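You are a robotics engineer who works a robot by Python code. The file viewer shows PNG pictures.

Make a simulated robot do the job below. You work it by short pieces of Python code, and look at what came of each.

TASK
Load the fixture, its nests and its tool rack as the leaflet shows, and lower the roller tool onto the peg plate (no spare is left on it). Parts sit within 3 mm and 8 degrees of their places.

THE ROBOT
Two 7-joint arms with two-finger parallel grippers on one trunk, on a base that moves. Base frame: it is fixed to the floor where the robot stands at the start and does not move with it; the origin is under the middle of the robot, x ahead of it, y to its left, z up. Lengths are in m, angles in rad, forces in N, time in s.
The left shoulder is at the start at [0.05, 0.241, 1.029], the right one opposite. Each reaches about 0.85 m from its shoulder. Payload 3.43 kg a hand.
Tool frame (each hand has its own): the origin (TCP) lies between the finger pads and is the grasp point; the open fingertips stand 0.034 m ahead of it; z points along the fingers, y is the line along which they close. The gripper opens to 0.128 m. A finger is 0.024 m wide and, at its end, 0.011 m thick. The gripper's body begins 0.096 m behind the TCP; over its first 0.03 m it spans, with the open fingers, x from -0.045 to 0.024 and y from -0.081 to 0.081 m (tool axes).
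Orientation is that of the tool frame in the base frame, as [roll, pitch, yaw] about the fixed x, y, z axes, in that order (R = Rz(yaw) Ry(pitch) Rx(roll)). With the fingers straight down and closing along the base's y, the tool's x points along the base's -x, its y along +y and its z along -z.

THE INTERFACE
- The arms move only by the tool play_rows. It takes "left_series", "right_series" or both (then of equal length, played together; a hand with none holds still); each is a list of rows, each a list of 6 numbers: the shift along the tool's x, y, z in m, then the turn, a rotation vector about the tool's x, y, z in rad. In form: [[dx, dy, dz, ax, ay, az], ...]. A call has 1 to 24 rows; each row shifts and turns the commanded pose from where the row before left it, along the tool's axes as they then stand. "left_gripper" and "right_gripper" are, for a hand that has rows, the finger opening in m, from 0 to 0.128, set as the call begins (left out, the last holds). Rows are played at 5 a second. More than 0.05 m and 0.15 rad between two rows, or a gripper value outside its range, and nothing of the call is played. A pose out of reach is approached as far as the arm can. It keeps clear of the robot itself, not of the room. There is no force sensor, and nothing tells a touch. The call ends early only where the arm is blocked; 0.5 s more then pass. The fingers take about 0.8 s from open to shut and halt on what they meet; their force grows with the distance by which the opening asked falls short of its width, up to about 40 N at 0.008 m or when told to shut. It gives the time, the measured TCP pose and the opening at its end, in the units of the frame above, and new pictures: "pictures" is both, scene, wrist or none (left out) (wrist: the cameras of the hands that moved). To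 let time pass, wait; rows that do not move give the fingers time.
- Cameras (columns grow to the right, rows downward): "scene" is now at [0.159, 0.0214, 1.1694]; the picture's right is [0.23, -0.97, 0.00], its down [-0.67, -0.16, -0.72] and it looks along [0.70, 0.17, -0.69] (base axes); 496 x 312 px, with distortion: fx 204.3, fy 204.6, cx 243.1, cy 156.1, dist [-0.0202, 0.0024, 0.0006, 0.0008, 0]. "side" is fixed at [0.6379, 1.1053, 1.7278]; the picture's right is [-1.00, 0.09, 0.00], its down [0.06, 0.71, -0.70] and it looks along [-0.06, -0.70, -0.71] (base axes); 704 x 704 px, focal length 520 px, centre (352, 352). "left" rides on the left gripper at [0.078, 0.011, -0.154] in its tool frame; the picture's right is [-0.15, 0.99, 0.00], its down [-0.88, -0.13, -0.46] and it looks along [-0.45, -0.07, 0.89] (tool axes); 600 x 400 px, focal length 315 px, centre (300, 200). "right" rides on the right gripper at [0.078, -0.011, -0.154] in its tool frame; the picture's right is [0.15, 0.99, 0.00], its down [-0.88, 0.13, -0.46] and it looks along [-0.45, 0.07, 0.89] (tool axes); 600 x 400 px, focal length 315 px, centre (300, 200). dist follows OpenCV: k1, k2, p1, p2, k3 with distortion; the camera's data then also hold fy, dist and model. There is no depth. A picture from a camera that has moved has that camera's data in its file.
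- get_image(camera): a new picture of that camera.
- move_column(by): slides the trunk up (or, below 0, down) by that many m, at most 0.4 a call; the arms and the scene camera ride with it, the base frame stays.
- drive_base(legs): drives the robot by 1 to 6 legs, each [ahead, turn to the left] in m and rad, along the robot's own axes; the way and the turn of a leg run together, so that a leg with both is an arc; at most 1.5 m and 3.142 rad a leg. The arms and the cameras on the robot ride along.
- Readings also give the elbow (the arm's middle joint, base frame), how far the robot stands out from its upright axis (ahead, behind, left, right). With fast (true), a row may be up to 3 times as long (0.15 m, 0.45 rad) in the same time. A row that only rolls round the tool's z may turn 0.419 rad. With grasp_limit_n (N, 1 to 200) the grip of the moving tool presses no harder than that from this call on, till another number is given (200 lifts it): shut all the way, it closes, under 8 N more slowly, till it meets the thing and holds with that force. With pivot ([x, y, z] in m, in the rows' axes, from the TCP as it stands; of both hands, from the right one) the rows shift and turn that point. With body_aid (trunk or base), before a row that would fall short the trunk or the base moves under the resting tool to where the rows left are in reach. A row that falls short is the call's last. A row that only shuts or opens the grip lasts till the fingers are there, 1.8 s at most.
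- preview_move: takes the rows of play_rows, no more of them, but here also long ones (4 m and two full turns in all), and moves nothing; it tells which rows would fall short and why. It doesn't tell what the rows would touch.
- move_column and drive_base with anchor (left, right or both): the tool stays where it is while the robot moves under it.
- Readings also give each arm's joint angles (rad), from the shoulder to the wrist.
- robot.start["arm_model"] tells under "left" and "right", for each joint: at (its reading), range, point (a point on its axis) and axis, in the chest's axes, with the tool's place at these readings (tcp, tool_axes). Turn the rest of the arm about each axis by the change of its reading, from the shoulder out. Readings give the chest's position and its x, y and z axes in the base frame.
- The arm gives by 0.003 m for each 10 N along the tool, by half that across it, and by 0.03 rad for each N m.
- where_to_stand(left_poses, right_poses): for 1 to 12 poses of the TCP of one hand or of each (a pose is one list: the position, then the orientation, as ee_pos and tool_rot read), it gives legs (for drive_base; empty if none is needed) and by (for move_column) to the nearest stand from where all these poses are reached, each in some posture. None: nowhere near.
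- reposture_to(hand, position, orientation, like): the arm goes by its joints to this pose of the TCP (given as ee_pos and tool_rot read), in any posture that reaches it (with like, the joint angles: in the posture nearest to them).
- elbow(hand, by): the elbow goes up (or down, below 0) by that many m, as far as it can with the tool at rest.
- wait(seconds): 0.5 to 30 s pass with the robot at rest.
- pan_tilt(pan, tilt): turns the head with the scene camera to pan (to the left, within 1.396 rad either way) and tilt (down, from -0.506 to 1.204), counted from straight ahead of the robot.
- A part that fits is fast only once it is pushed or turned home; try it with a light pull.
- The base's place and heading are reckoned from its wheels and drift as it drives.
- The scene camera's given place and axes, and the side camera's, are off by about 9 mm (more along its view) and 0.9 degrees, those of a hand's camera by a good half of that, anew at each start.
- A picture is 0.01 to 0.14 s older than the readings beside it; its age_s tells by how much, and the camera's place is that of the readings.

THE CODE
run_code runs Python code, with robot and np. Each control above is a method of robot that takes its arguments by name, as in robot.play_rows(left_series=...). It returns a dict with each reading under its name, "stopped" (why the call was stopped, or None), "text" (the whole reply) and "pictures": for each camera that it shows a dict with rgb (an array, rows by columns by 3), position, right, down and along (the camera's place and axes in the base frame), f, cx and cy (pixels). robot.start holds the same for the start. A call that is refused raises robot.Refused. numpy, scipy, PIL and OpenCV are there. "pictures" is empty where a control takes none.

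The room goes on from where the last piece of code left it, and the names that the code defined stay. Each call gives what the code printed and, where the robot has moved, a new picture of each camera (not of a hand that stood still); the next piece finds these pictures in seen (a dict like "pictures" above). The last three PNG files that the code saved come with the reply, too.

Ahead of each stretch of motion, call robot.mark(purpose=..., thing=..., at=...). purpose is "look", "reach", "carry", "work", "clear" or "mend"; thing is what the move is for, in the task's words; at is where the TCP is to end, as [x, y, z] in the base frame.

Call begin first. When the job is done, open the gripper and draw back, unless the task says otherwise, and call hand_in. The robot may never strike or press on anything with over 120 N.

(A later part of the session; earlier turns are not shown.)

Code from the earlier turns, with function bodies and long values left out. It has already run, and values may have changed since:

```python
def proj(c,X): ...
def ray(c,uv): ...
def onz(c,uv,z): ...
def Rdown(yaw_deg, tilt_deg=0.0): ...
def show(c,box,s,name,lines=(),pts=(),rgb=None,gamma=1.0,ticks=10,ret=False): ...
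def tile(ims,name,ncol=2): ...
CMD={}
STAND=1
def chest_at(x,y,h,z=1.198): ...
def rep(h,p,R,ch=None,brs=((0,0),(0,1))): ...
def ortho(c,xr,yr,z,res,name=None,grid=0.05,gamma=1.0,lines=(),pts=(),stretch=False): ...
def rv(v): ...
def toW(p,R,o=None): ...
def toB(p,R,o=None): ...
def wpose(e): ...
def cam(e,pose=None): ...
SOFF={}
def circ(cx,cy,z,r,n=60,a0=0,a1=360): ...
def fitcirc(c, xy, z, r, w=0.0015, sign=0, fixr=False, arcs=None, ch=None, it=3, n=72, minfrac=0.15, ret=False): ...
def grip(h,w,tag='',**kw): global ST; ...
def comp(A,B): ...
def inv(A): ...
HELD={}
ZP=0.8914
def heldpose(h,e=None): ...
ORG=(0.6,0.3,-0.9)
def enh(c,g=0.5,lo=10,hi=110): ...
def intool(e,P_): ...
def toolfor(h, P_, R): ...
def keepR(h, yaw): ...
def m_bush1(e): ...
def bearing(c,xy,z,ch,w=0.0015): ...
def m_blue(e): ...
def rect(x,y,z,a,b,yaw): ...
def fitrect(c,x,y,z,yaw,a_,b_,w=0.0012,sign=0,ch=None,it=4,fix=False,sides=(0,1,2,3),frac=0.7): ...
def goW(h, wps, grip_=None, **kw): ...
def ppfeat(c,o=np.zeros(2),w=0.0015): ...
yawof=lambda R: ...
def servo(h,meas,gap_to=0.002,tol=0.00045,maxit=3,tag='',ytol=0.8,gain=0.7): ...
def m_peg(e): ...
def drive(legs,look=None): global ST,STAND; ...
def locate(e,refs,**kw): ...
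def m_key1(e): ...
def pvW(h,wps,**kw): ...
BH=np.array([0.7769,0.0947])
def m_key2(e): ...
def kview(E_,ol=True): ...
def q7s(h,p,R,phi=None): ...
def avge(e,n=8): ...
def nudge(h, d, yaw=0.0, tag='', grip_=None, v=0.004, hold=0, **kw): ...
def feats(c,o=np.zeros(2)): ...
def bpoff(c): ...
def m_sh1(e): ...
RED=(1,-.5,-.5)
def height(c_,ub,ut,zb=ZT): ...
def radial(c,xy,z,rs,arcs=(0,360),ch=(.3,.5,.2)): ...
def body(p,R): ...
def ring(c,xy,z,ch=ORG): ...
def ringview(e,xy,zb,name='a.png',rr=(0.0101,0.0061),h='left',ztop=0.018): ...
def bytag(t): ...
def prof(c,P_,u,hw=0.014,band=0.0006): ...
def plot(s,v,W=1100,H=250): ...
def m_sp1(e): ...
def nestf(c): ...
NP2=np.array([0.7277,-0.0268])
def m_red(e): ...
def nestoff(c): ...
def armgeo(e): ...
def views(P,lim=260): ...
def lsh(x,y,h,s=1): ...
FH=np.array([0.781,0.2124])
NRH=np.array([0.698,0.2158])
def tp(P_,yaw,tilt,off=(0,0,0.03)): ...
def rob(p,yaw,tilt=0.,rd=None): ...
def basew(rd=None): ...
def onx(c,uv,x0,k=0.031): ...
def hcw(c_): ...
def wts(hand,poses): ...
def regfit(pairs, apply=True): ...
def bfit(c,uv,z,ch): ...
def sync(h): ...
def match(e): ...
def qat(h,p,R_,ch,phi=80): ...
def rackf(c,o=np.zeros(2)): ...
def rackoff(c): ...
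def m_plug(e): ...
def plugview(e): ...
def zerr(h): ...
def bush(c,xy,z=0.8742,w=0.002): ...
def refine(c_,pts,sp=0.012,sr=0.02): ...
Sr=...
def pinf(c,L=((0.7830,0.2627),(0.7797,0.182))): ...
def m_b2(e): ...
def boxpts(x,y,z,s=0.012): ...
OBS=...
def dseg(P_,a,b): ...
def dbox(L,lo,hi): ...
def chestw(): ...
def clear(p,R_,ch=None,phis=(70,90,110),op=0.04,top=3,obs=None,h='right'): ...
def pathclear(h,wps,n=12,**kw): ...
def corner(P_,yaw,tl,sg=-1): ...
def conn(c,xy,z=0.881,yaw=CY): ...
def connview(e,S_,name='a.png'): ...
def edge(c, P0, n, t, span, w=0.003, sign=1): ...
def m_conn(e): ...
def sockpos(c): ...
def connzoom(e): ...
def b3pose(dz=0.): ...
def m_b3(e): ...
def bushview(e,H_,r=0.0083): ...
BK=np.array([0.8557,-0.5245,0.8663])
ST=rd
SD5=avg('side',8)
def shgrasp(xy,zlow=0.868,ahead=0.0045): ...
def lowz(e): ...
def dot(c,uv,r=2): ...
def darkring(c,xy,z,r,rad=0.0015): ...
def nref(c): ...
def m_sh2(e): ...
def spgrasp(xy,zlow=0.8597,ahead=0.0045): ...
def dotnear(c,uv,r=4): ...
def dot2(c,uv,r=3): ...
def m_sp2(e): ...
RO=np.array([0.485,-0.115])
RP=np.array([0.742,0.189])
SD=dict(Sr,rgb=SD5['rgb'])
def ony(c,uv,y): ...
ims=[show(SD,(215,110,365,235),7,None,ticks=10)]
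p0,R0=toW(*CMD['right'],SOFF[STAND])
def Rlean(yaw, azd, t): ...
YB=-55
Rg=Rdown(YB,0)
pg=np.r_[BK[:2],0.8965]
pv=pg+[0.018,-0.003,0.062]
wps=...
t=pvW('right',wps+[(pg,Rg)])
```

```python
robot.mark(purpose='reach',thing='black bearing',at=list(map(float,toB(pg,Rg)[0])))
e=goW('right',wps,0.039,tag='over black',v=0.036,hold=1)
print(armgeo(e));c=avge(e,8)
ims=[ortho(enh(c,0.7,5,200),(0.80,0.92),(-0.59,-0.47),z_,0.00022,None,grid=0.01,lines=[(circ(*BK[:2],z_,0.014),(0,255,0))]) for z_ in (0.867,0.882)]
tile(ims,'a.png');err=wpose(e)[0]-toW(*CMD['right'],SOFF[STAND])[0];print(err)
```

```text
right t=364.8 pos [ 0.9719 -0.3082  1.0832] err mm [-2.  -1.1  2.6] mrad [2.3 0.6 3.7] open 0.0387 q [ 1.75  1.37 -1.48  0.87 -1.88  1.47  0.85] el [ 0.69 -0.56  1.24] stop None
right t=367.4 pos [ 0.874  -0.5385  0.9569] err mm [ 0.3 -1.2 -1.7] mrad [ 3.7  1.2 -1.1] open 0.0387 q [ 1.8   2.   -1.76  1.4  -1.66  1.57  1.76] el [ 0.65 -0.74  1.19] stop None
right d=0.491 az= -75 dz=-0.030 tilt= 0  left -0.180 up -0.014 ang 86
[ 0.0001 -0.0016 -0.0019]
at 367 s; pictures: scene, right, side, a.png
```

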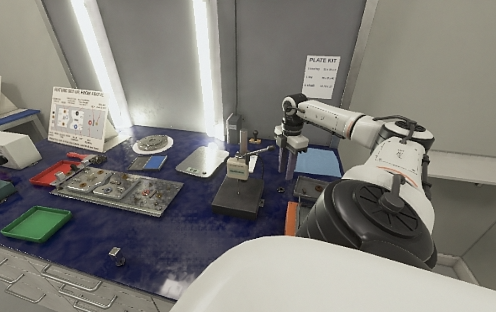

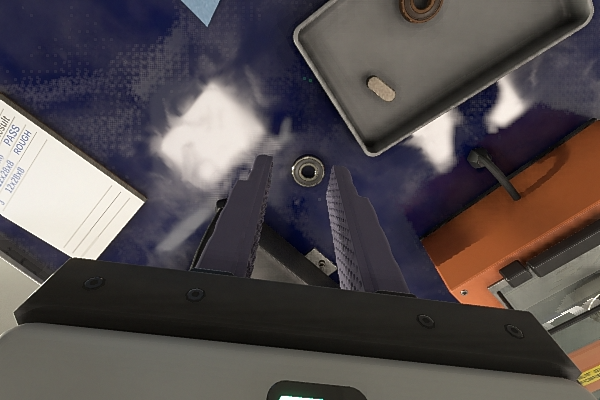

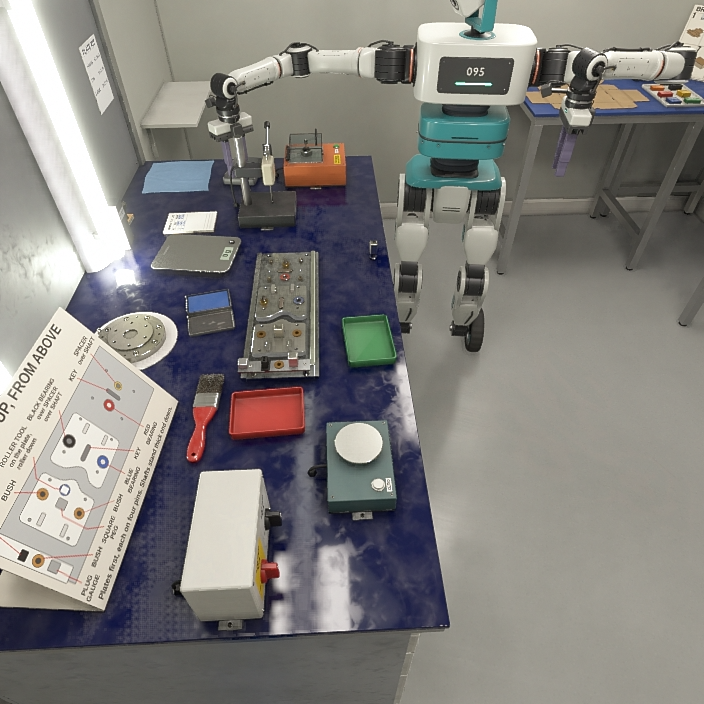

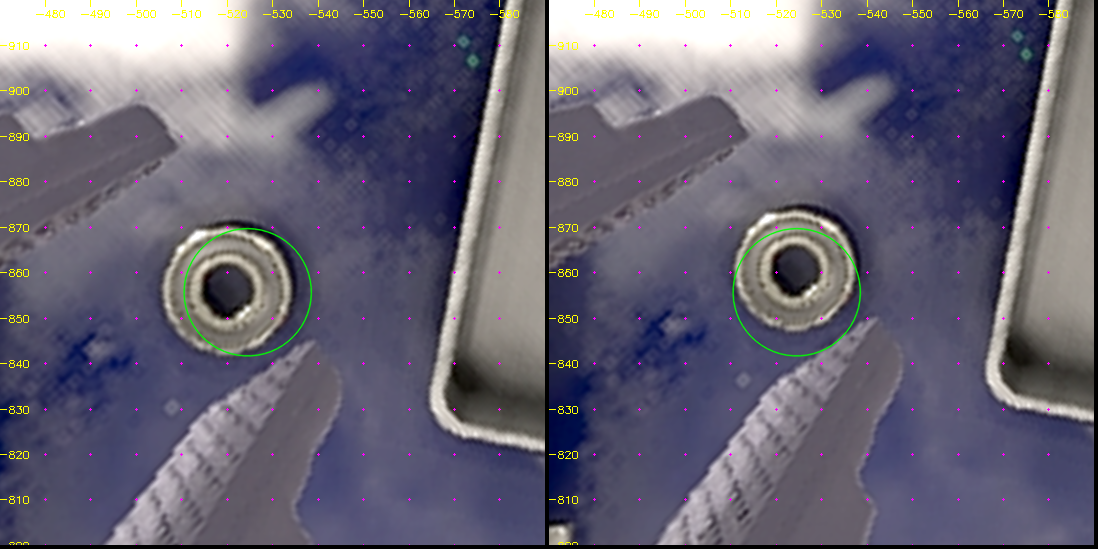

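```python
f=fitcirc(c,(0.8562,-0.520),0.8667,0.014,w=0.0012,sign=-1);print(f)
BKn=f[:2].copy();pg=np.r_[BKn,0.8968]
e=goW('right',[(pg+[0.001,0.0005,0.022],Rg,0.012),(pg+[0,0.0008,0.0008],Rg)],None,tag='at black',v=0.016,hold=1)
c=avge(e,8);f=fitcirc(c,BKn,0.8667,0.014,w=0.0012,sign=-1);it=intool(e,np.r_[f[:2],0.864]);print(f,lowz(e),it)
u=proj(c,np.r_[f[:2],0.8667]);L=[(proj(c,circ(*f[:2],0.8667,r_)),(0,255,0)) for r_ in (0.014,0.006)]
tile([show(enh(c,0.7,5,200),(u[0]-33,u[1]-30,u[0]+33,u[1]+30),8,None,ticks=5,lines=L_) for L_ in (L,[])],'a.png')
```

```text
[ 0.8559 -0.5198  0.0139  0.0002]
right t=369.2 pos [ 0.8571 -0.5293  0.8987] err mm [ 0.  -0.3  1. ] mrad [ 3.2  0.7 -0.4] open 0.0387 q [ 1.79  2.01 -1.94  1.45 -1.64  1.39  1.83] el [ 0.65 -0.74  1.19] stop None
[ 0.8565 -0.5197  0.0138  0.0002] 0.8623345377200223 [ 0.0007 -0.0003  0.0341]
at 369 s; pictures: scene, right, side, a.png
```

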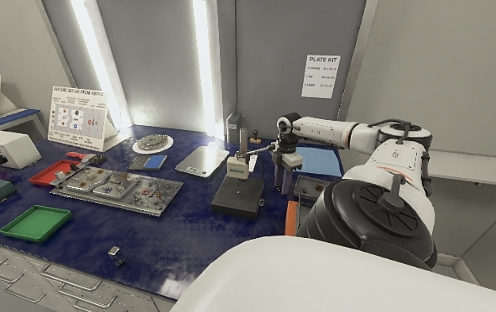

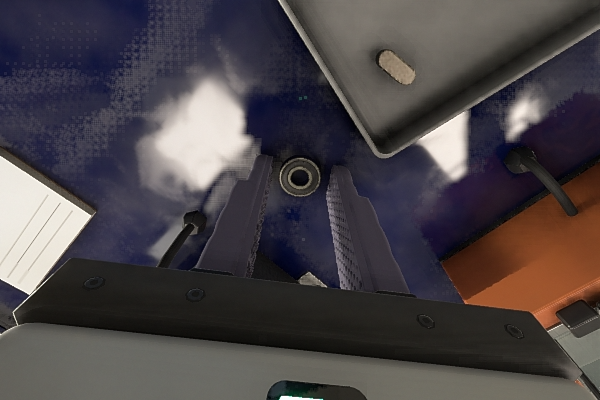

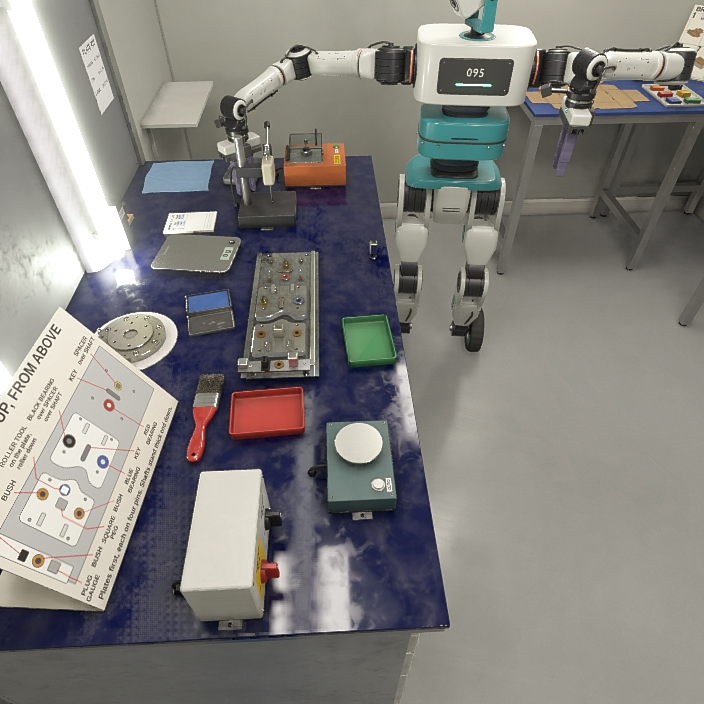

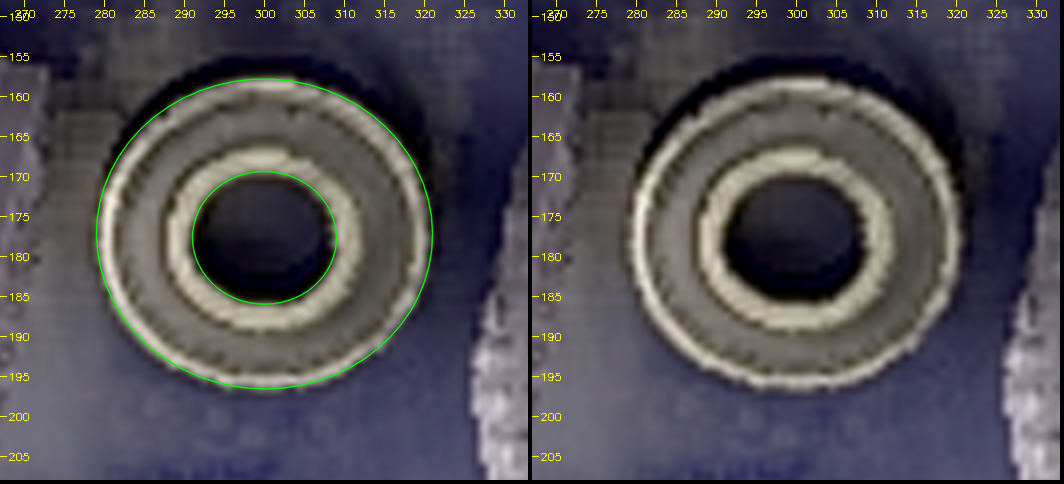

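```python
e=nudge('right',[0,0,-0.0014],tag='black adj',grip_=0.033,v=0.003)
e=grip('right',0.0,'black gripped')
c=avge(e,8);f=fitcirc(c,f[:2],0.8667,0.006,w=0.001,sign=1);f2=fitcirc(c,f[:2],0.8667,0.0083,w=0.0008,sign=-1);print(f,f2,lowz(e),intool(e,np.r_[f[:2],0.8667]))
u=proj(c,np.r_[f[:2],0.8667]);L=[(proj(c,circ(*f[:2],0.8667,r_)),(0,255,0)) for r_ in (0.014,0.006)]
tile([show(enh(c,0.7,5,200),(u[0]-33,u[1]-30,u[0]+33,u[1]+30),8,None,ticks=5,lines=L_) for L_ in (L,[])],'a.png')
```

```text
right t=370.1 pos [ 0.856  -0.5297  0.8966] err mm [-0.7 -0.7  0.5] mrad [ 2.7  0.8 -0.1] open 0.0335 q [ 1.79  2.01 -1.94  1.45 -1.64  1.39  1.83] el [ 0.65 -0.74  1.19] stop None
right t=371.2 pos [ 0.8561 -0.5298  0.8965] err mm [-0.5 -0.9  0.5] mrad [ 2.6  0.8 -0.6] open 0.0271 q [ 1.79  2.01 -1.94  1.45 -1.64  1.39  1.83] el [ 0.65 -0.74  1.19] stop None
[ 0.8554 -0.5202  0.0062  0.0001] [ 0.8555 -0.5203  0.008   0.0001] 0.8605971533618209 [0.0004 0.     0.0296]
at 371 s; pictures: scene, right, side, a.png
```

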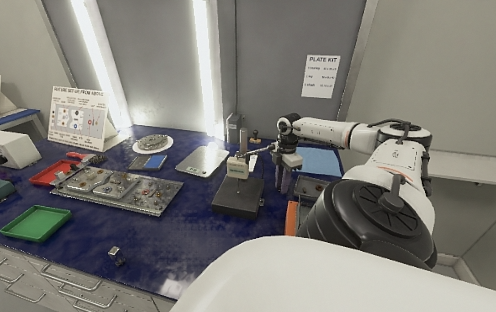

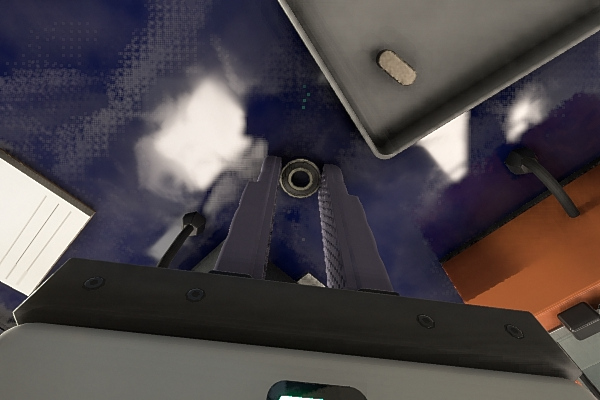

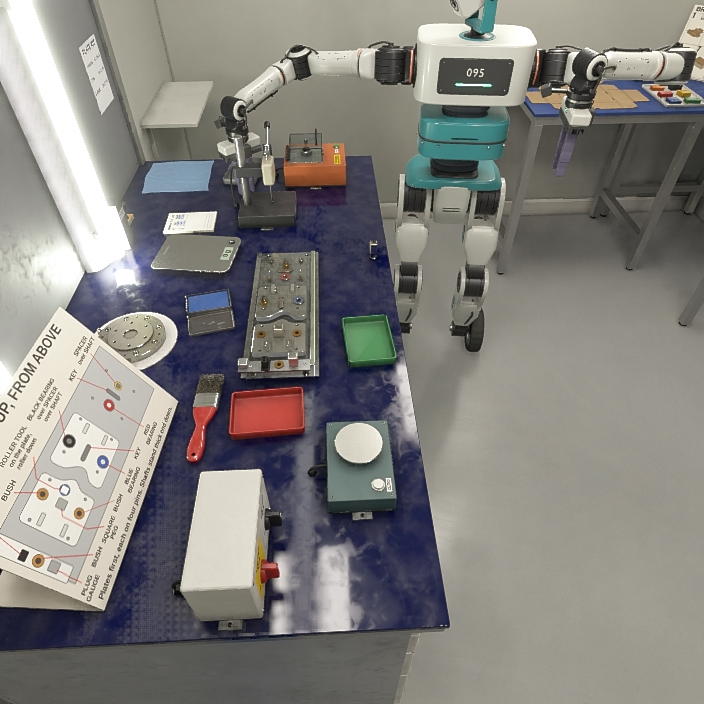

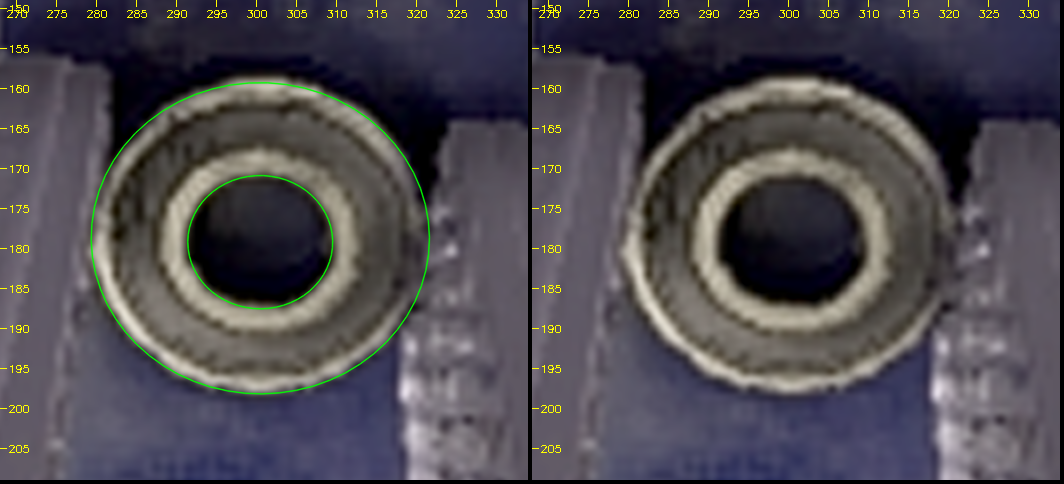

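```python
A=wpose(e);HELD['right']=comp(inv(A),(np.r_[(f[:2]+f2[:2])/2,0.8667],np.eye(3)));print(HELD['right'][0])
for (bx,by,hd) in [(0.15,-0.36,87),(0.15,-0.345,87),(0.15,-0.33,80)]:
    ch=chest_at(bx,by,hd,1.221);print('--',bx,by,hd,lsh(bx,by,hd,-1))
    for nm,P_,yts in [('BH',np.r_[BH[:2],0.90],[(20,0)]),('roll',np.r_[RO,0.893],[(90,16),(90,18)]),('place',np.r_[RP,0.925],[(178,16),(178,18)])]:
        for yaw,tl in yts:
            p,R=tp(P_,yaw,tl,off=(0,0,0.03));print('  ',nm,yaw,tl,clear(p,R,ch,op=0.03,phis=(80,90,110),top=2),'|',rep('right',p,R,ch,brs=((0,1),)),qat('right',p,R,ch,90))
p0,R0=toW(*CMD['right'],SOFF[STAND])
pe=np.array([0.77,-0.135,1.04]);Re=Rlean(20,48,4)
wps=[(p0+[0.002,0,0.03],R0,0.015),(p0+[0.02,-0.003,0.065],R0,0.02),(np.array([1.005,-0.49,1.04]),Rlean(-35,10,13),0.06),(np.array([0.985,-0.275,1.09]),Rlean(5,25,22),0.08),(pe,Re)]
pathclear('right',wps,n=22,op=0.03,phis=(80,90,110));t=pvW('right',wps);print(t)
```

```text
[ 0.0005 -0.      0.0296]
-- 0.15 -0.36 87 [ 0.3935 -0.3227]
   BH 20 0 d=0.569 scale/fing 137 ghead/elbow 139 | d=0.569 az= -40 (0, 1) -160..-30 55..160 (90, (0, 1), [1.37, 1.11, -1.43, 0.88, -1.61, 1.48, 0.93], [0.671, -0.185, 1.193], 0.52)
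   roll 90 16 d=0.304 ghead/elbow 43 lever/elbow 71 | d=0.304 az= -15 (0, 1) 70..105 (90, (0, 1), [1.08, 1.33, -1.31, 2.23, -1.58, 1.66, 0.84], [0.694, -0.255, 1.182], 0.35)
   roll 90 18 d=0.313 ghead/elbow 48 lever/elbow 77 | d=0.313 az= -15 (0, 1) 70..105 (90, (0, 1), [1.11, 1.31, -1.34, 2.2, -1.56, 1.68, 0.83], [0.692, -0.248, 1.181], 0.33)
   place 178 16 d=0.585 ghead/elbow 233 scale/fing 239 | d=0.585 az= -25 (0, 1) -175..-35 45..145 (90, (0, 1), [1.48, 0.79, -1.53, 0.72, -1.87, 1.48, -1.64], [0.612, -0.103, 1.2], 0.52)
   place 178 18 d=0.581 ghead/elbow 230 scale/fing 239 | d=0.581 az= -24 (0, 1) -175..-35 45..140 (90, (0, 1), [1.47, 0.8, -1.53, 0.76, -1.91, 1.49, -1.6], [0.613, -0.104, 1.199], 0.52)
-- 0.15 -0.345 87 [ 0.3935 -0.3077]
   BH 20 0 d=0.559 ghead/elbow 131 scale/fing 137 | d=0.559 az= -41 (0, 1) -160..-25 55..160 (90, (0, 1), [1.34, 1.18, -1.4, 0.97, -1.62, 1.48, 0.96], [0.679, -0.188, 1.193], 0.52)
   roll 90 16 d=0.290 ghead/elbow 42 lever/elbow 71 | d=0.290 az= -16 (0, 1) 75..105 (90, (0, 1), [0.99, 1.37, -1.22, 2.28, -1.59, 1.66, 0.85], [0.697, -0.253, 1.182], 0.35)
   roll 90 18 d=0.299 ghead/elbow 48 lever/elbow 77 | d=0.299 az= -15 (0, 1) 70..105 (90, (0, 1), [1.03, 1.35, -1.27, 2.25, -1.57, 1.68, 0.85], [0.695, -0.245, 1.181], 0.33)
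   place 178 16 d=0.572 ghead/elbow 221 scale/fing 239 | d=0.572 az= -26 (0, 1) -175..-35 50..145 (90, (0, 1), [1.47, 0.87, -1.52, 0.86, -1.88, 1.5, -1.58], [0.629, -0.106, 1.2], 0.51)
   place 178 18 d=0.568 ghead/elbow 219 scale/fing 239 | d=0.568 az= -25 (0, 1) -175..-35 50..140 (90, (0, 1), [1.46, 0.87, -1.52, 0.89, -1.92, 1.51, -1.55], [0.629, -0.106, 1.199], 0.5)
-- 0.15 -0.33 80 [ 0.3962 -0.3226]
   BH 20 0 d=0.568 ghead/elbow 136 scale/fing 137 | d=0.568 az= -32 (0, 1) -160..-30 50..160 (90, (0, 1), [1.41, 1.0, -1.47, 0.89, -1.61, 1.48, 0.94], [0.674, -0.187, 1.193], 0.52)
   roll 90 16 d=0.303 ghead/elbow 42 lever/elbow 71 | d=0.303 az=  -8 (0, 1) 65..105 (90, (0, 1), [1.25, 1.21, -1.48, 2.23, -1.58, 1.66, 0.85], [0.696, -0.253, 1.182], 0.35)
   roll 90 18 d=0.312 ghead/elbow 48 lever/elbow 77 | d=0.312 az=  -7 (0, 1) 65..105 (90, (0, 1), [1.26, 1.19, -1.49, 2.2, -1.56, 1.68, 0.84], [0.695, -0.246, 1.181], 0.33)
   place 178 16 d=0.583 ghead/elbow 230 scale/fing 239 | d=0.583 az= -18 (0, 1) -175..-35 45..145 (90, (0, 1), [1.49, 0.67, -1.54, 0.74, -1.88, 1.49, -1.63], [0.616, -0.104, 1.2], 0.52)
   place 178 18 d=0.580 ghead/elbow 227 scale/fing 239 | d=0.580 az= -17 (0, 1) -175..-35 45..140 (90, (0, 1), [1.48, 0.68, -1.54, 0.78, -1.91, 1.49, -1.59], [0.617, -0.105, 1.199], 0.51)
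   [ 0.857 -0.519  0.909] d=0.482 tray/fing 12 gbase/fing 35 lever/wrist 36
   [ 0.862 -0.52   0.933] d=0.484 tray/fing 20 gbase/fing 37 lever/body 41
   [ 0.883 -0.52   0.964] d=0.499 lever/body 42 tray/fing 50 gbase/fing 58
   [ 0.914 -0.512  0.985] d=0.518 lever/body 58 tray/fing 74 column/body 80
   [ 0.946 -0.505  1.004] d=0.538 lever/body 81 column/body 91 tray/fing 98
   [ 0.976 -0.493  1.023] d=0.557 column/body 102 lever/fore 105 guard/elbow 121
   [ 0.995 -0.471  1.04 ] d=0.568 column/body 102 lever/fore 104 cable/fing 124
   [ 1.    -0.438  1.052] d=0.572 column/body 90 lever/fore 99 cable/fing 113
   [ 0.997 -0.402  1.061] d=0.572 column/body 76 lever/elbow 92 cable/fing 99
   [ 0.993 -0.365  1.069] d=0.575 column/body 68 lever/elbow 83 cable/fing 91
   [ 0.988 -0.328  1.077] d=0.578 column/body 65 lever/elbow 76 cable/fing 94
   [ 0.975 -0.293  1.081] d=0.581 column/body 62 lever/elbow 73 cable/fing 102
   [ 0.954 -0.262  1.081] d=0.580 column/body 53 lever/elbow 71 cable/fing 110
   [ 0.926 -0.237  1.076] d=0.576 column/body 48 lever/elbow 69 garm/fing 107
   [ 0.895 -0.216  1.069] d=0.571 column/body 57 lever/elbow 66 garm/fing 111
   [ 0.864 -0.196  1.062] d=0.568 lever/elbow 67 column/body 72 ghead/body 113
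   [ 0.832 -0.176  1.055] d=0.567 lever/elbow 70 column/body 94 ghead/body 114
   [ 0.801 -0.155  1.047] d=0.569 lever/elbow 79 ghead/elbow 120 column/body 120
   [ 0.78  -0.142  1.042] d=0.570 lever/elbow 86 ghead/elbow 121 column/elbow 133
   [ 0.77  -0.135  1.04 ] d=0.572 lever/elbow 90 ghead/elbow 122 column/elbow 135
every row is in reach
at 371 s; pictures: scene, side
```

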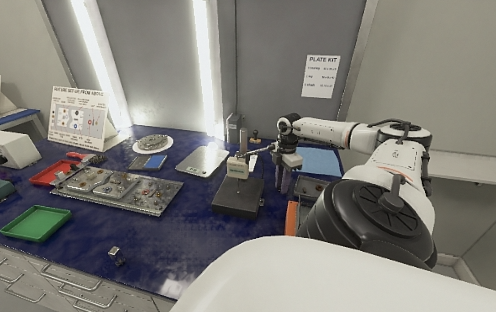

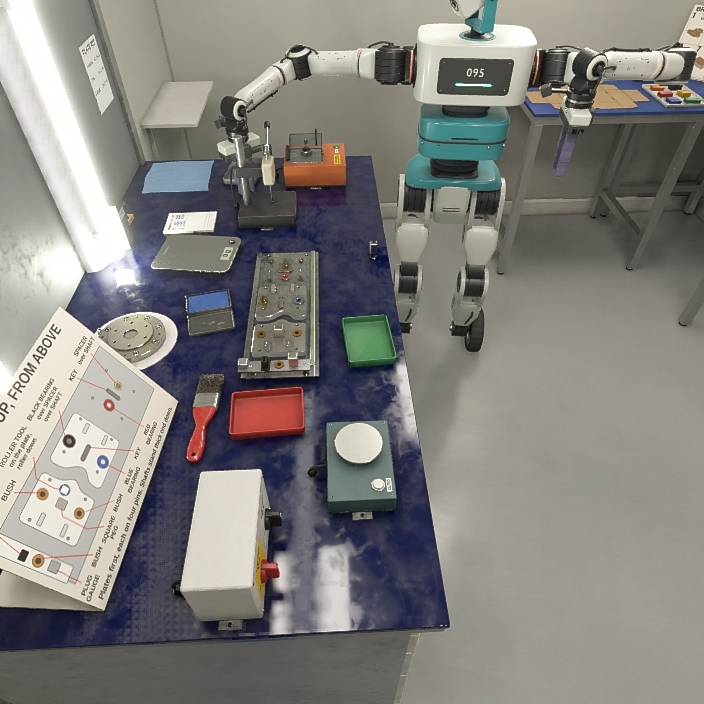

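```python
pe=np.array([0.82,-0.195,1.06]);Re=Rlean(15,42,5)
wps=wps[:-1]+[(pe,Re)]
print(clear(pe,Re,op=0.03,phis=(80,90,110)))
robot.mark(purpose='carry',thing='black bearing onto the shaft on the bearing plate',at=list(map(float,toB(np.r_[BH[:2],0.935],Re)[0])))
e=goW('right',wps,None,tag='black out',v=0.036)
if not ST['stopped'] and abs(ST['right_opening']-0.0271)<0.001:
    E_BO=e
    es=drive([[0.03,np.radians(6.7)],[0.203,0]],look=(-0.75,0.75));b=basew();print(b,np.degrees(b[2]),ST['right_elbow'])
    e=es['right'];c=avge(e,8)
    ortho(c,(0.64,0.84),(-0.12,0.26),ZP,0.0003,'a.png',grid=0.02,lines=[(circ(0.6915,0.0979,ZP,0.012),(0,255,0)),(circ(*BH[:2],ZP,0.01),(0,255,0))])
```

```text
d=0.563 lever/elbow 68 column/body 86 ghead/fing 112
right t=375.4 pos [ 0.8196 -0.2063  1.0587] err mm [-1.7 -1.  -1. ] mrad [ 2.2 -0.7  5.5] open 0.0269 q [ 1.7   1.15 -1.51  0.96 -1.67  1.67  0.93] el [ 0.68 -0.49  1.24] stop None
None [0.1534, -0.3543, 1.516] [0.1542, -0.3524, 1.2222] [0.559, 0.28, 0.561, 0.686] 377.9
left t=377.9 pos [-0.0632  0.0109  1.0851] err mm [-0.2 -2.5  0.6] mrad [ 3.2 -1.9  1.4] open 0.0351 q [ 1.93  1.06 -1.61  2.18  1.87 -1.69  2.69] el [-0.34 -0.11  1.28] stop None
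right t=377.9 pos [0.7883 0.1066 1.0598] err mm [-0.3 -1.7  0.5] mrad [3.3 0.4 4.3] open 0.0269 q [ 1.71  1.15 -1.51  0.95 -1.67  1.67  0.93] el [ 0.68 -0.19  1.24] stop None
[ 0.1516 -0.344   1.5178] 86.96592838127907 [0.6812, -0.1899, 1.2423]
at 379 s; pictures: scene, right, left, side, a.png
```

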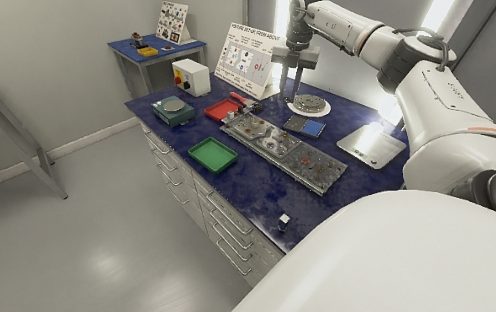

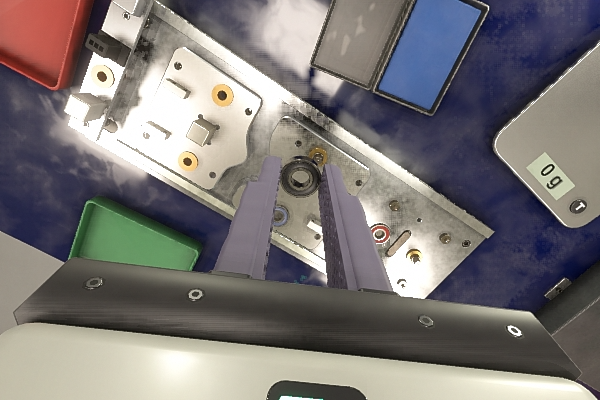

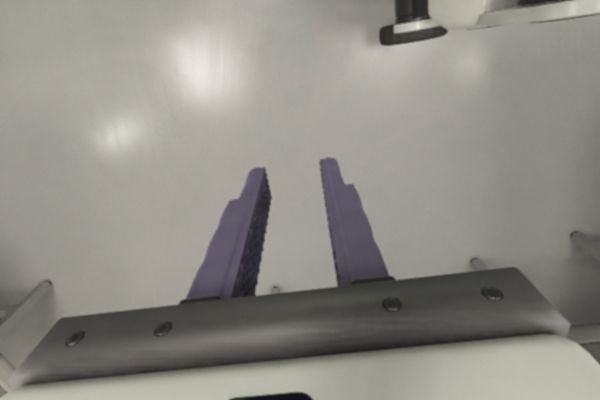

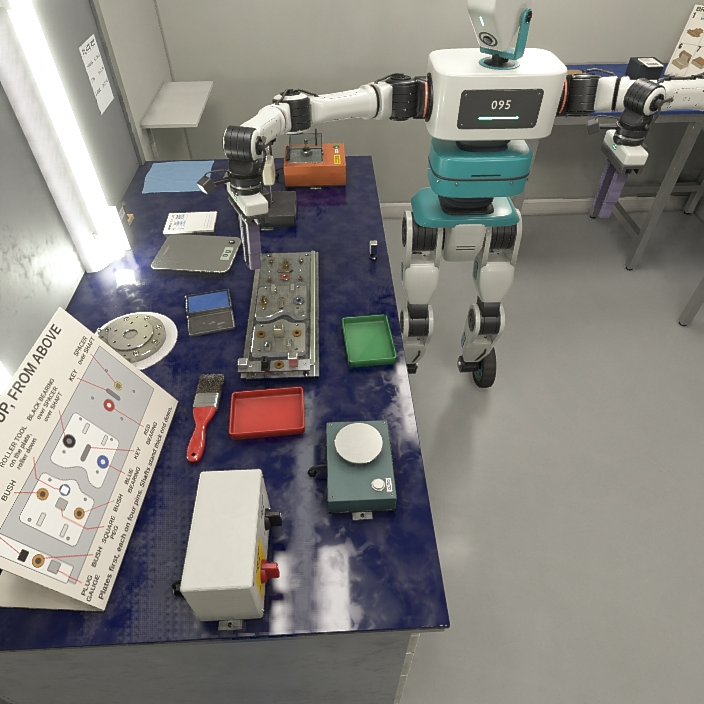

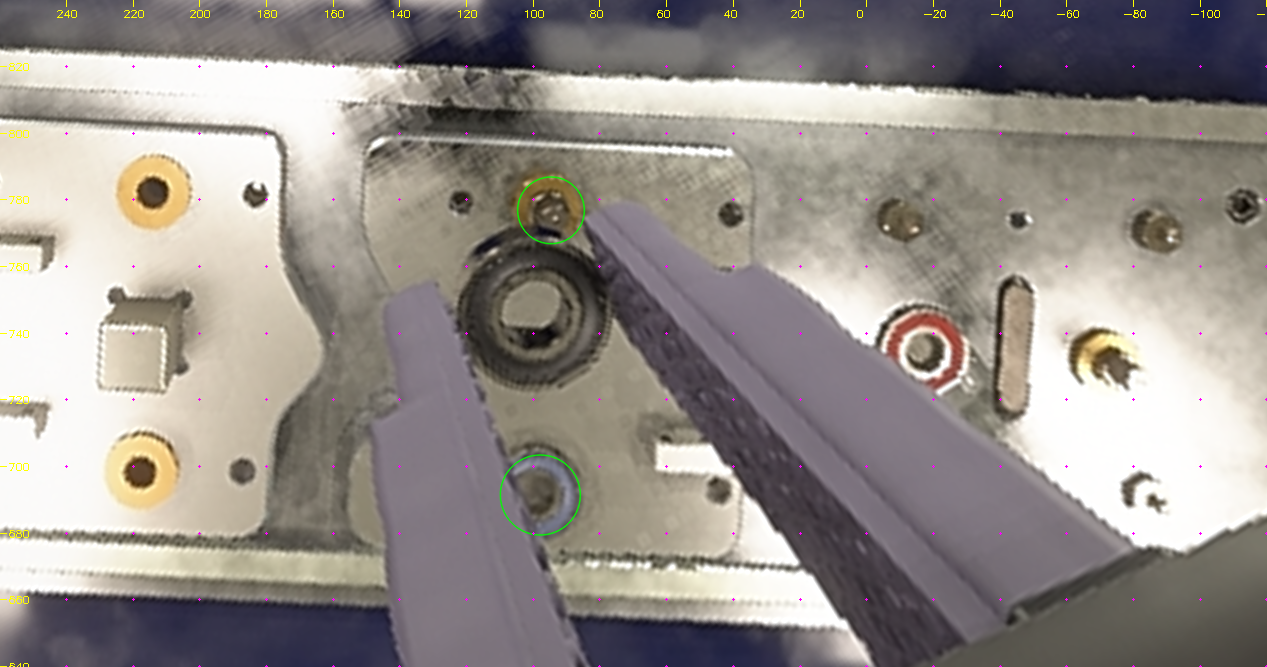

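```python
print(FH,NRH,NP2)
b2=ring(c,np.array(FH[:2]),ZP+0.002)[0];b3=ring(c,np.array(NRH[:2]),ZP+0.002)[0];rb=bearing(c,np.array([0.7281,-0.027]),0.8742,RED,w=0.003)[0];print(b2,b3,rb)
regfit([(b2,FH),(b3,NRH),(rb,(0.7281,-0.027))])
E_M=e
Rn=keepR('right',20);pn,_=toolfor('right',np.r_[BH[:2],0.958],Rn)
e=goW('right',[(pn,Rn)],None,tag='black over shaft',v=0.03,hold=1)
c=avge(e,8);PP=heldpose('right')
f=fitcirc(c,PP[0][:2],PP[0][2],0.0062,w=0.001,sign=1);f2=fitcirc(c,f[:2],PP[0][2],0.008,w=0.0008,sign=-1);print((f[:2]-PP[0][:2])*1000,(f2[:2]-PP[0][:2])*1000)
u=proj(c,PP[0]);L=[(proj(c,circ(*PP[0],r_)),(0,255,0)) for r_ in (0.014,0.006)]+[(proj(c,circ(*BH[:2],z_,r_)),col) for z_,r_,col in [(0.911,0.004,(0,255,255)),(0.9018,0.006,(255,0,0)),(ZP+0.004,0.01,(255,255,0))]]
tile([show(enh(c,0.7,5,220),(u[0]-33,u[1]-50,u[0]+33,u[1]+30),8,None,ticks=5,lines=L_) for L_ in (L,[])],'a.png')
```

```text
[0.781  0.2124] [0.698  0.2158] [ 0.7277 -0.0268]
[0.7828 0.2135 0.0111 0.0001] [0.6996 0.2173 0.0112 0.0002] [ 0.7284 -0.0259  0.0121  0.0001]
before mm [[-1.8, -1.1], [-1.6, -1.5], [-0.3, -1.1]] turn mrad 5.7 resid [[-0.1, -0.1], [0.1, -0.0], [0.0, 0.2]]
SOFF [-0.0029  0.0045  0.0076] base [ 0.1532 -0.3486  1.5236]
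right t=380.7 pos [0.7778 0.0887 0.9886] err mm [-1.1 -0.9  1.5] mrad [2.5 1.6 0.2] open 0.0269 q [ 1.55  1.18 -1.52  0.99 -1.59  1.59  0.97] el [ 0.68 -0.2   1.22] stop None
held at [0.7754 0.0931 0.959 ] [ 0.12 -0.14 75.06]
[0.2228 0.0532] [-0.0224 -0.0614]
at 381 s; pictures: scene, right, side, a.png
```

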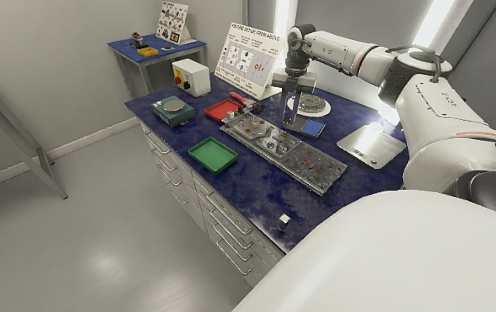

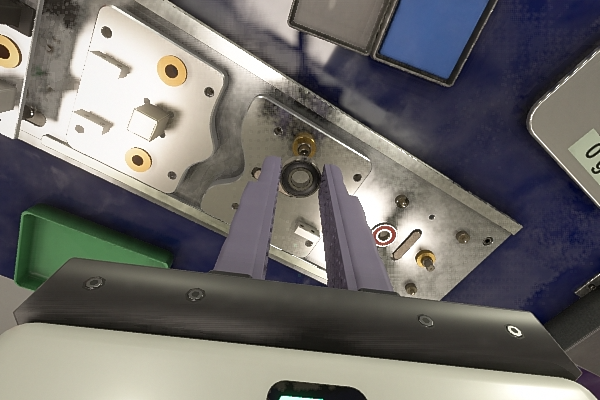

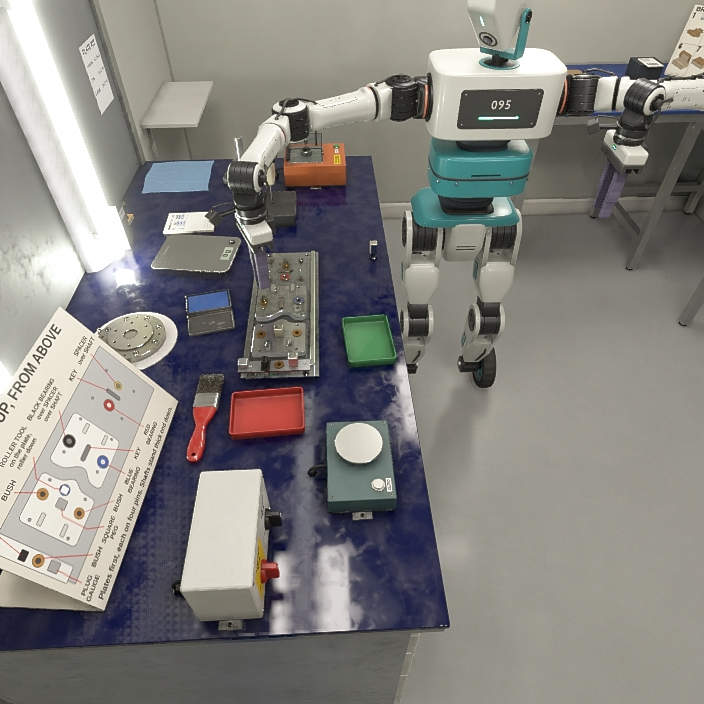

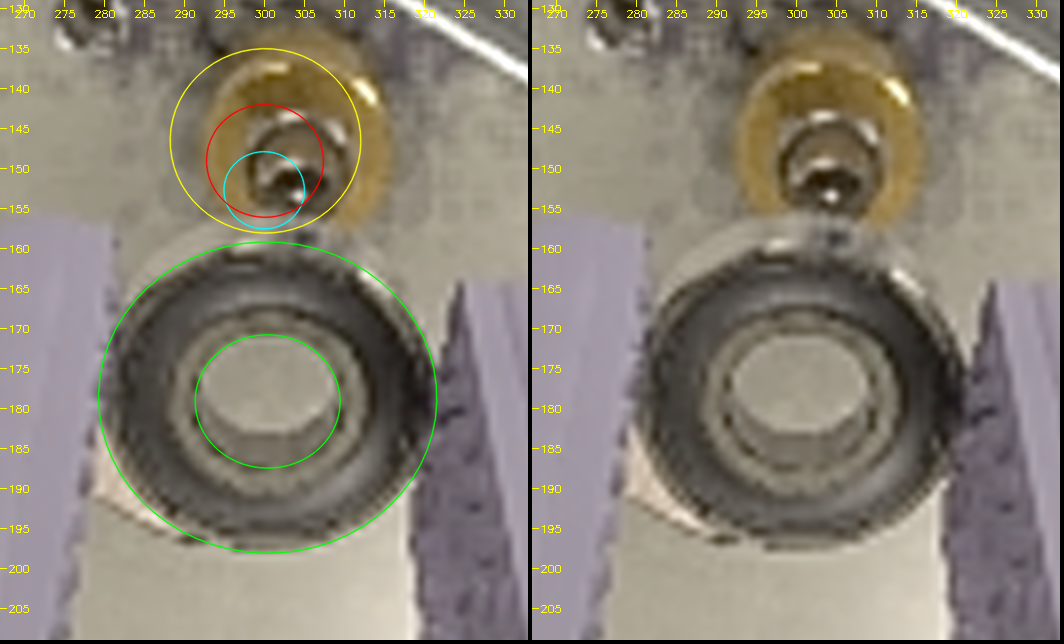

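```python
def bref(c,d0=(0,0)):
    d0=np.array(d0);b2=ring(c,np.array(FH[:2])+d0,ZP+0.002)[0];d=b2[:2]-FH[:2];b3=ring(c,np.array(NRH[:2])+d,ZP+0.002)[0]
    return np.array([b2[:2],b3[:2]])
B_=bref(c,(0,-0.002));print((B_-[FH[:2],NRH[:2]])*1000)
rb=bearing(c,np.array([0.7281,-0.029]),0.8742,RED,w=0.003)[0];print((rb[:2]-[0.7281,-0.027])*1000)
sp=fitcirc(c,BH[:2]+[0,-0.0035],ZP+0.004,0.010,w=0.0015,ch=ORG,sign=-1,arcs=[(50,130),(270,350)],fixr=True);print(sp,(sp[:2]-BH[:2])*1000)
uv=dotnear(c,(304.3,153.4),2);print(uv,(onz(c,uv,0.911)[:2]-BH[:2])*1000)
ortho(c,(0.66,0.82),(-0.05,0.25),ZP+0.002,0.00025,'a.png',grid=0.02,lines=[(circ(*FH[:2],ZP,0.011),(0,255,0)),(circ(*NRH[:2],ZP,0.011),(0,255,0)),(circ(*BH[:2],ZP,0.01),(0,255,0))])
print(e.keys(),e.get('stand'),STAND)
```

```text
[[ 0.4193 -3.7175]
 [ 0.2672 -3.9662]]
[ 0.5777 -4.5836]
[0.778  0.0914 0.01   0.0001] [ 1.099  -3.3346]
[304.4065 153.5   ] [ 1.1809 -3.3274]
dict_keys(['hand', 'tag', 'rgb', 'cam', 'rd', 'stand', 'id', 'cmd']) 8 8
at 381 s; pictures: a.png
```

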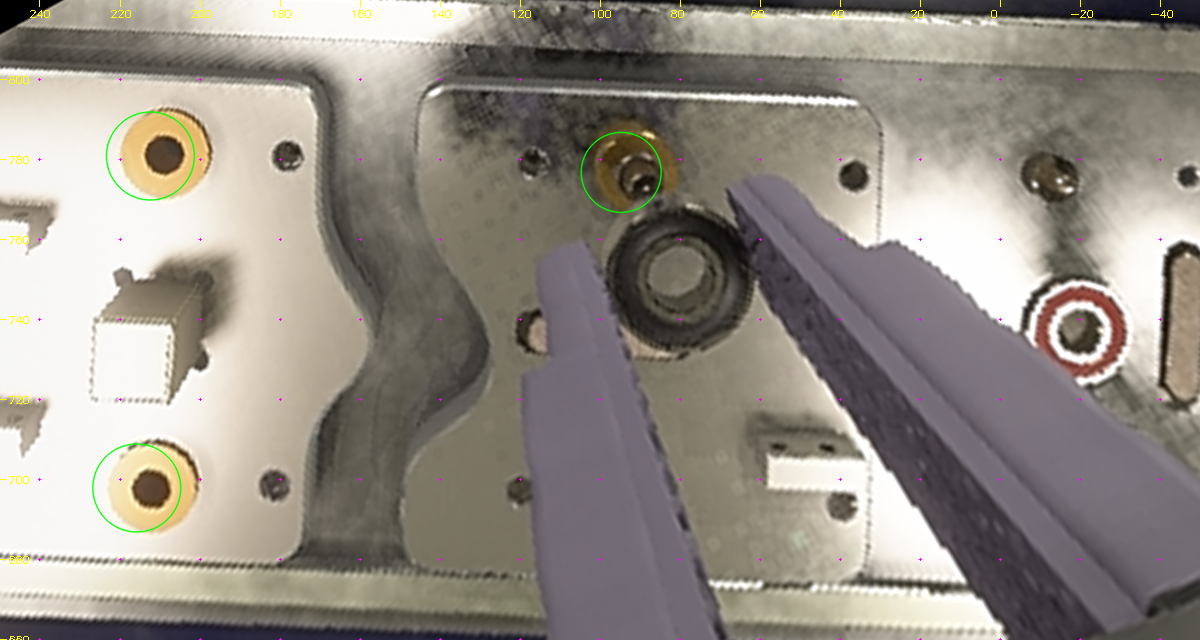

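```python
regfit([(B_[0],FH),(B_[1],NRH),(rb,(0.7281,-0.027))])
c=cam(e);BREF=bref(c);SHT=onz(c,uv,0.911)[:2];print(BREF,SHT,SHT-BH[:2])
ZSH1=0.9018;ZTIP1=0.911
def m_bk(e,usedot=True):
    c=avge(e,6);PP=comp(wpose(e),HELD['right']);o=bref(c)-BREF;xy=SHT+o.mean(0)
    s='    refs %s by refs %s'%(np.round(o*1000,2).tolist(),np.round((xy-PP[0][:2])*1000,2))
    if usedot:
        uv=dot2(c,proj(c,np.r_[xy,ZTIP1]),3);T_=onz(c,uv,ZTIP1)[:2];s+=' by dot %s %s'%(np.round((T_-PP[0][:2])*1000,2),uv.round(1));xy=(xy+T_)/2
    print(s);return xy-PP[0][:2],PP[0][2]-0.008-ZSH1
def bkview(e,d):
    c=cam(e);PP=comp(wpose(e),HELD['right']);xy=PP[0][:2]+d
    u=proj(c,PP[0]);L=[(proj(c,circ(*PP[0],r_)),(0,255,0)) for r_ in (0.014,0.0062)]+[(proj(c,circ(*xy,z_,r_)),col) for z_,r_,col in [(ZTIP1,0.004,(0,255,255)),(ZSH1,0.006,(255,0,0)),(ZP+0.004,0.01,(255,255,0))]]
    tile([show(enh(c,0.7,5,220),(u[0]-25,u[1]-28,u[0]+25,u[1]+22),10,None,ticks=5,lines=L_) for L_ in (L,[])],'a.png')
d,gap=m_bk(e,False)
e=nudge('right',[d[0],d[1],-(gap-0.0135)],tag='black over tip',v=0.012,hold=1)
d,gap=m_bk(e,False);print(d,gap,zerr('right'));bkview(e,d)
```

```text
before mm [[-0.4, 3.7], [-0.3, 4.0], [-0.6, 4.6]] turn mrad -1.3 resid [[-0.1, -0.3], [0.0, -0.2], [0.0, 0.5]]
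SOFF [-0.0035  0.0096  0.0063] base [ 0.1524 -0.3418  1.5163]
[[0.781  0.2136]
 [0.6978 0.2169]] [0.7775 0.0963] [0.0006 0.0016]
    refs [[-0.03, 0.01], [0.01, -0.02]] by refs [ 2.69 -1.72]
right t=382.0 pos [0.781  0.0859 0.9518] err mm [-0.6 -1.4  0.7] mrad [2.9 2.  0.9] open 0.0269 q [ 1.47  1.18 -1.53  0.97 -1.57  1.5   0.96] el [ 0.68 -0.2   1.21] stop None
    refs [[0.1, 0.78], [-0.26, 1.15]] by refs [-0.85  0.27]
[-0.0008  0.0003] 0.012640201462388645 -0.00013862557184429747
at 382 s; pictures: scene, right, side, a.png
```

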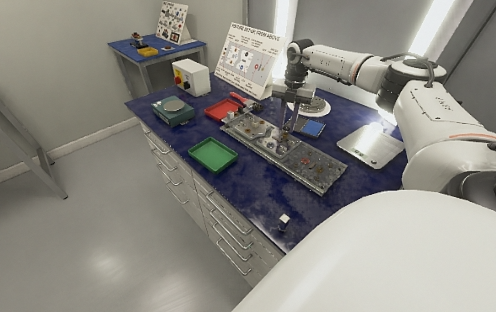

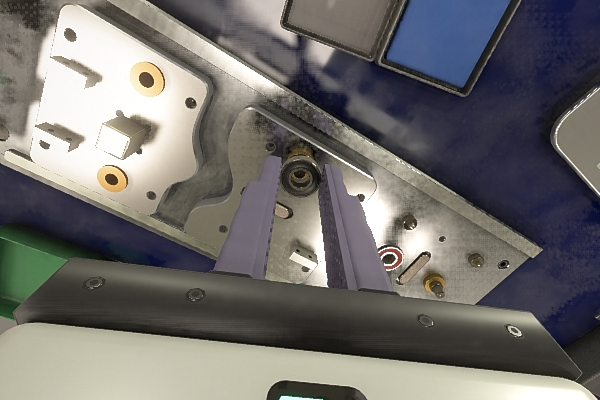

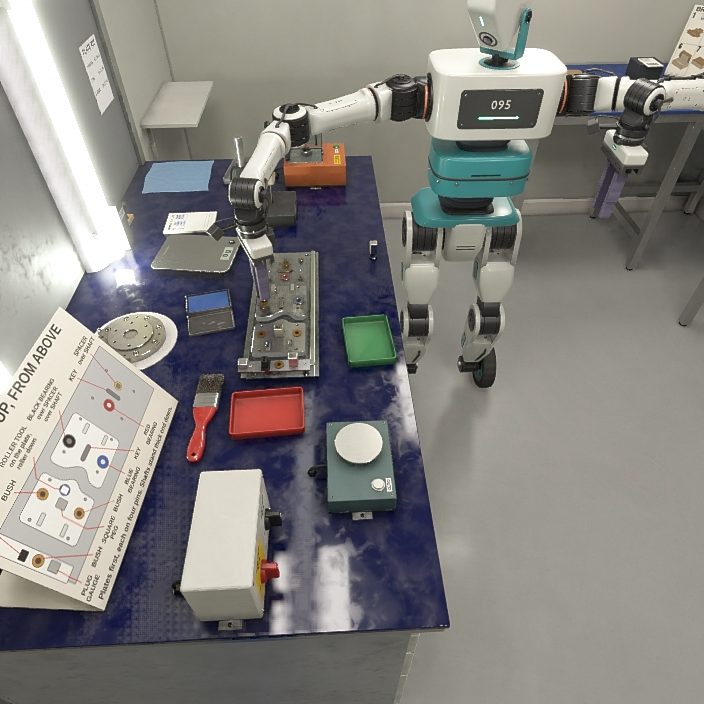

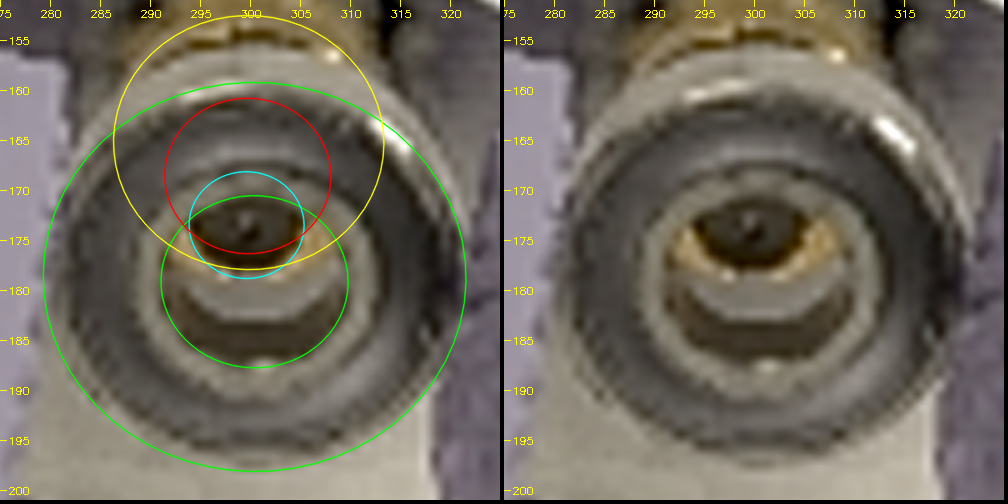

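```python
pc,Rc=toW(*CMD['right'],SOFF[STAND])
e=goW('right',[(pc+[d[0]*0.8,d[1]*0.8,-0.002],Rc,0.001),(pc+[d[0]*0.8,d[1]*0.8,-(gap-0.0022)],Rc)],None,tag='black on stub',v=0.003,hold=1,check=False)
d,gap=m_bk(e);print(d,gap,zerr('right'));bkview(e,d)
```

```text
right t=383.5 pos [0.7809 0.0865 0.9411] err mm [ 0.  -0.7  0.8] mrad [4.  0.5 0.1] open 0.0269 q [ 1.45  1.17 -1.53  0.96 -1.56  1.48  0.96] el [ 0.68 -0.19  1.21] stop None
    refs [[0.09, -0.07], [-0.49, 0.3]] by refs [-0.46 -0.9 ] by dot [-0.84 -1.24] [301.5 180.5]
[-0.0006 -0.0011] 0.0022644116627265065 -0.00039842410945556406
at 384 s; pictures: scene, right, side, a.png
```

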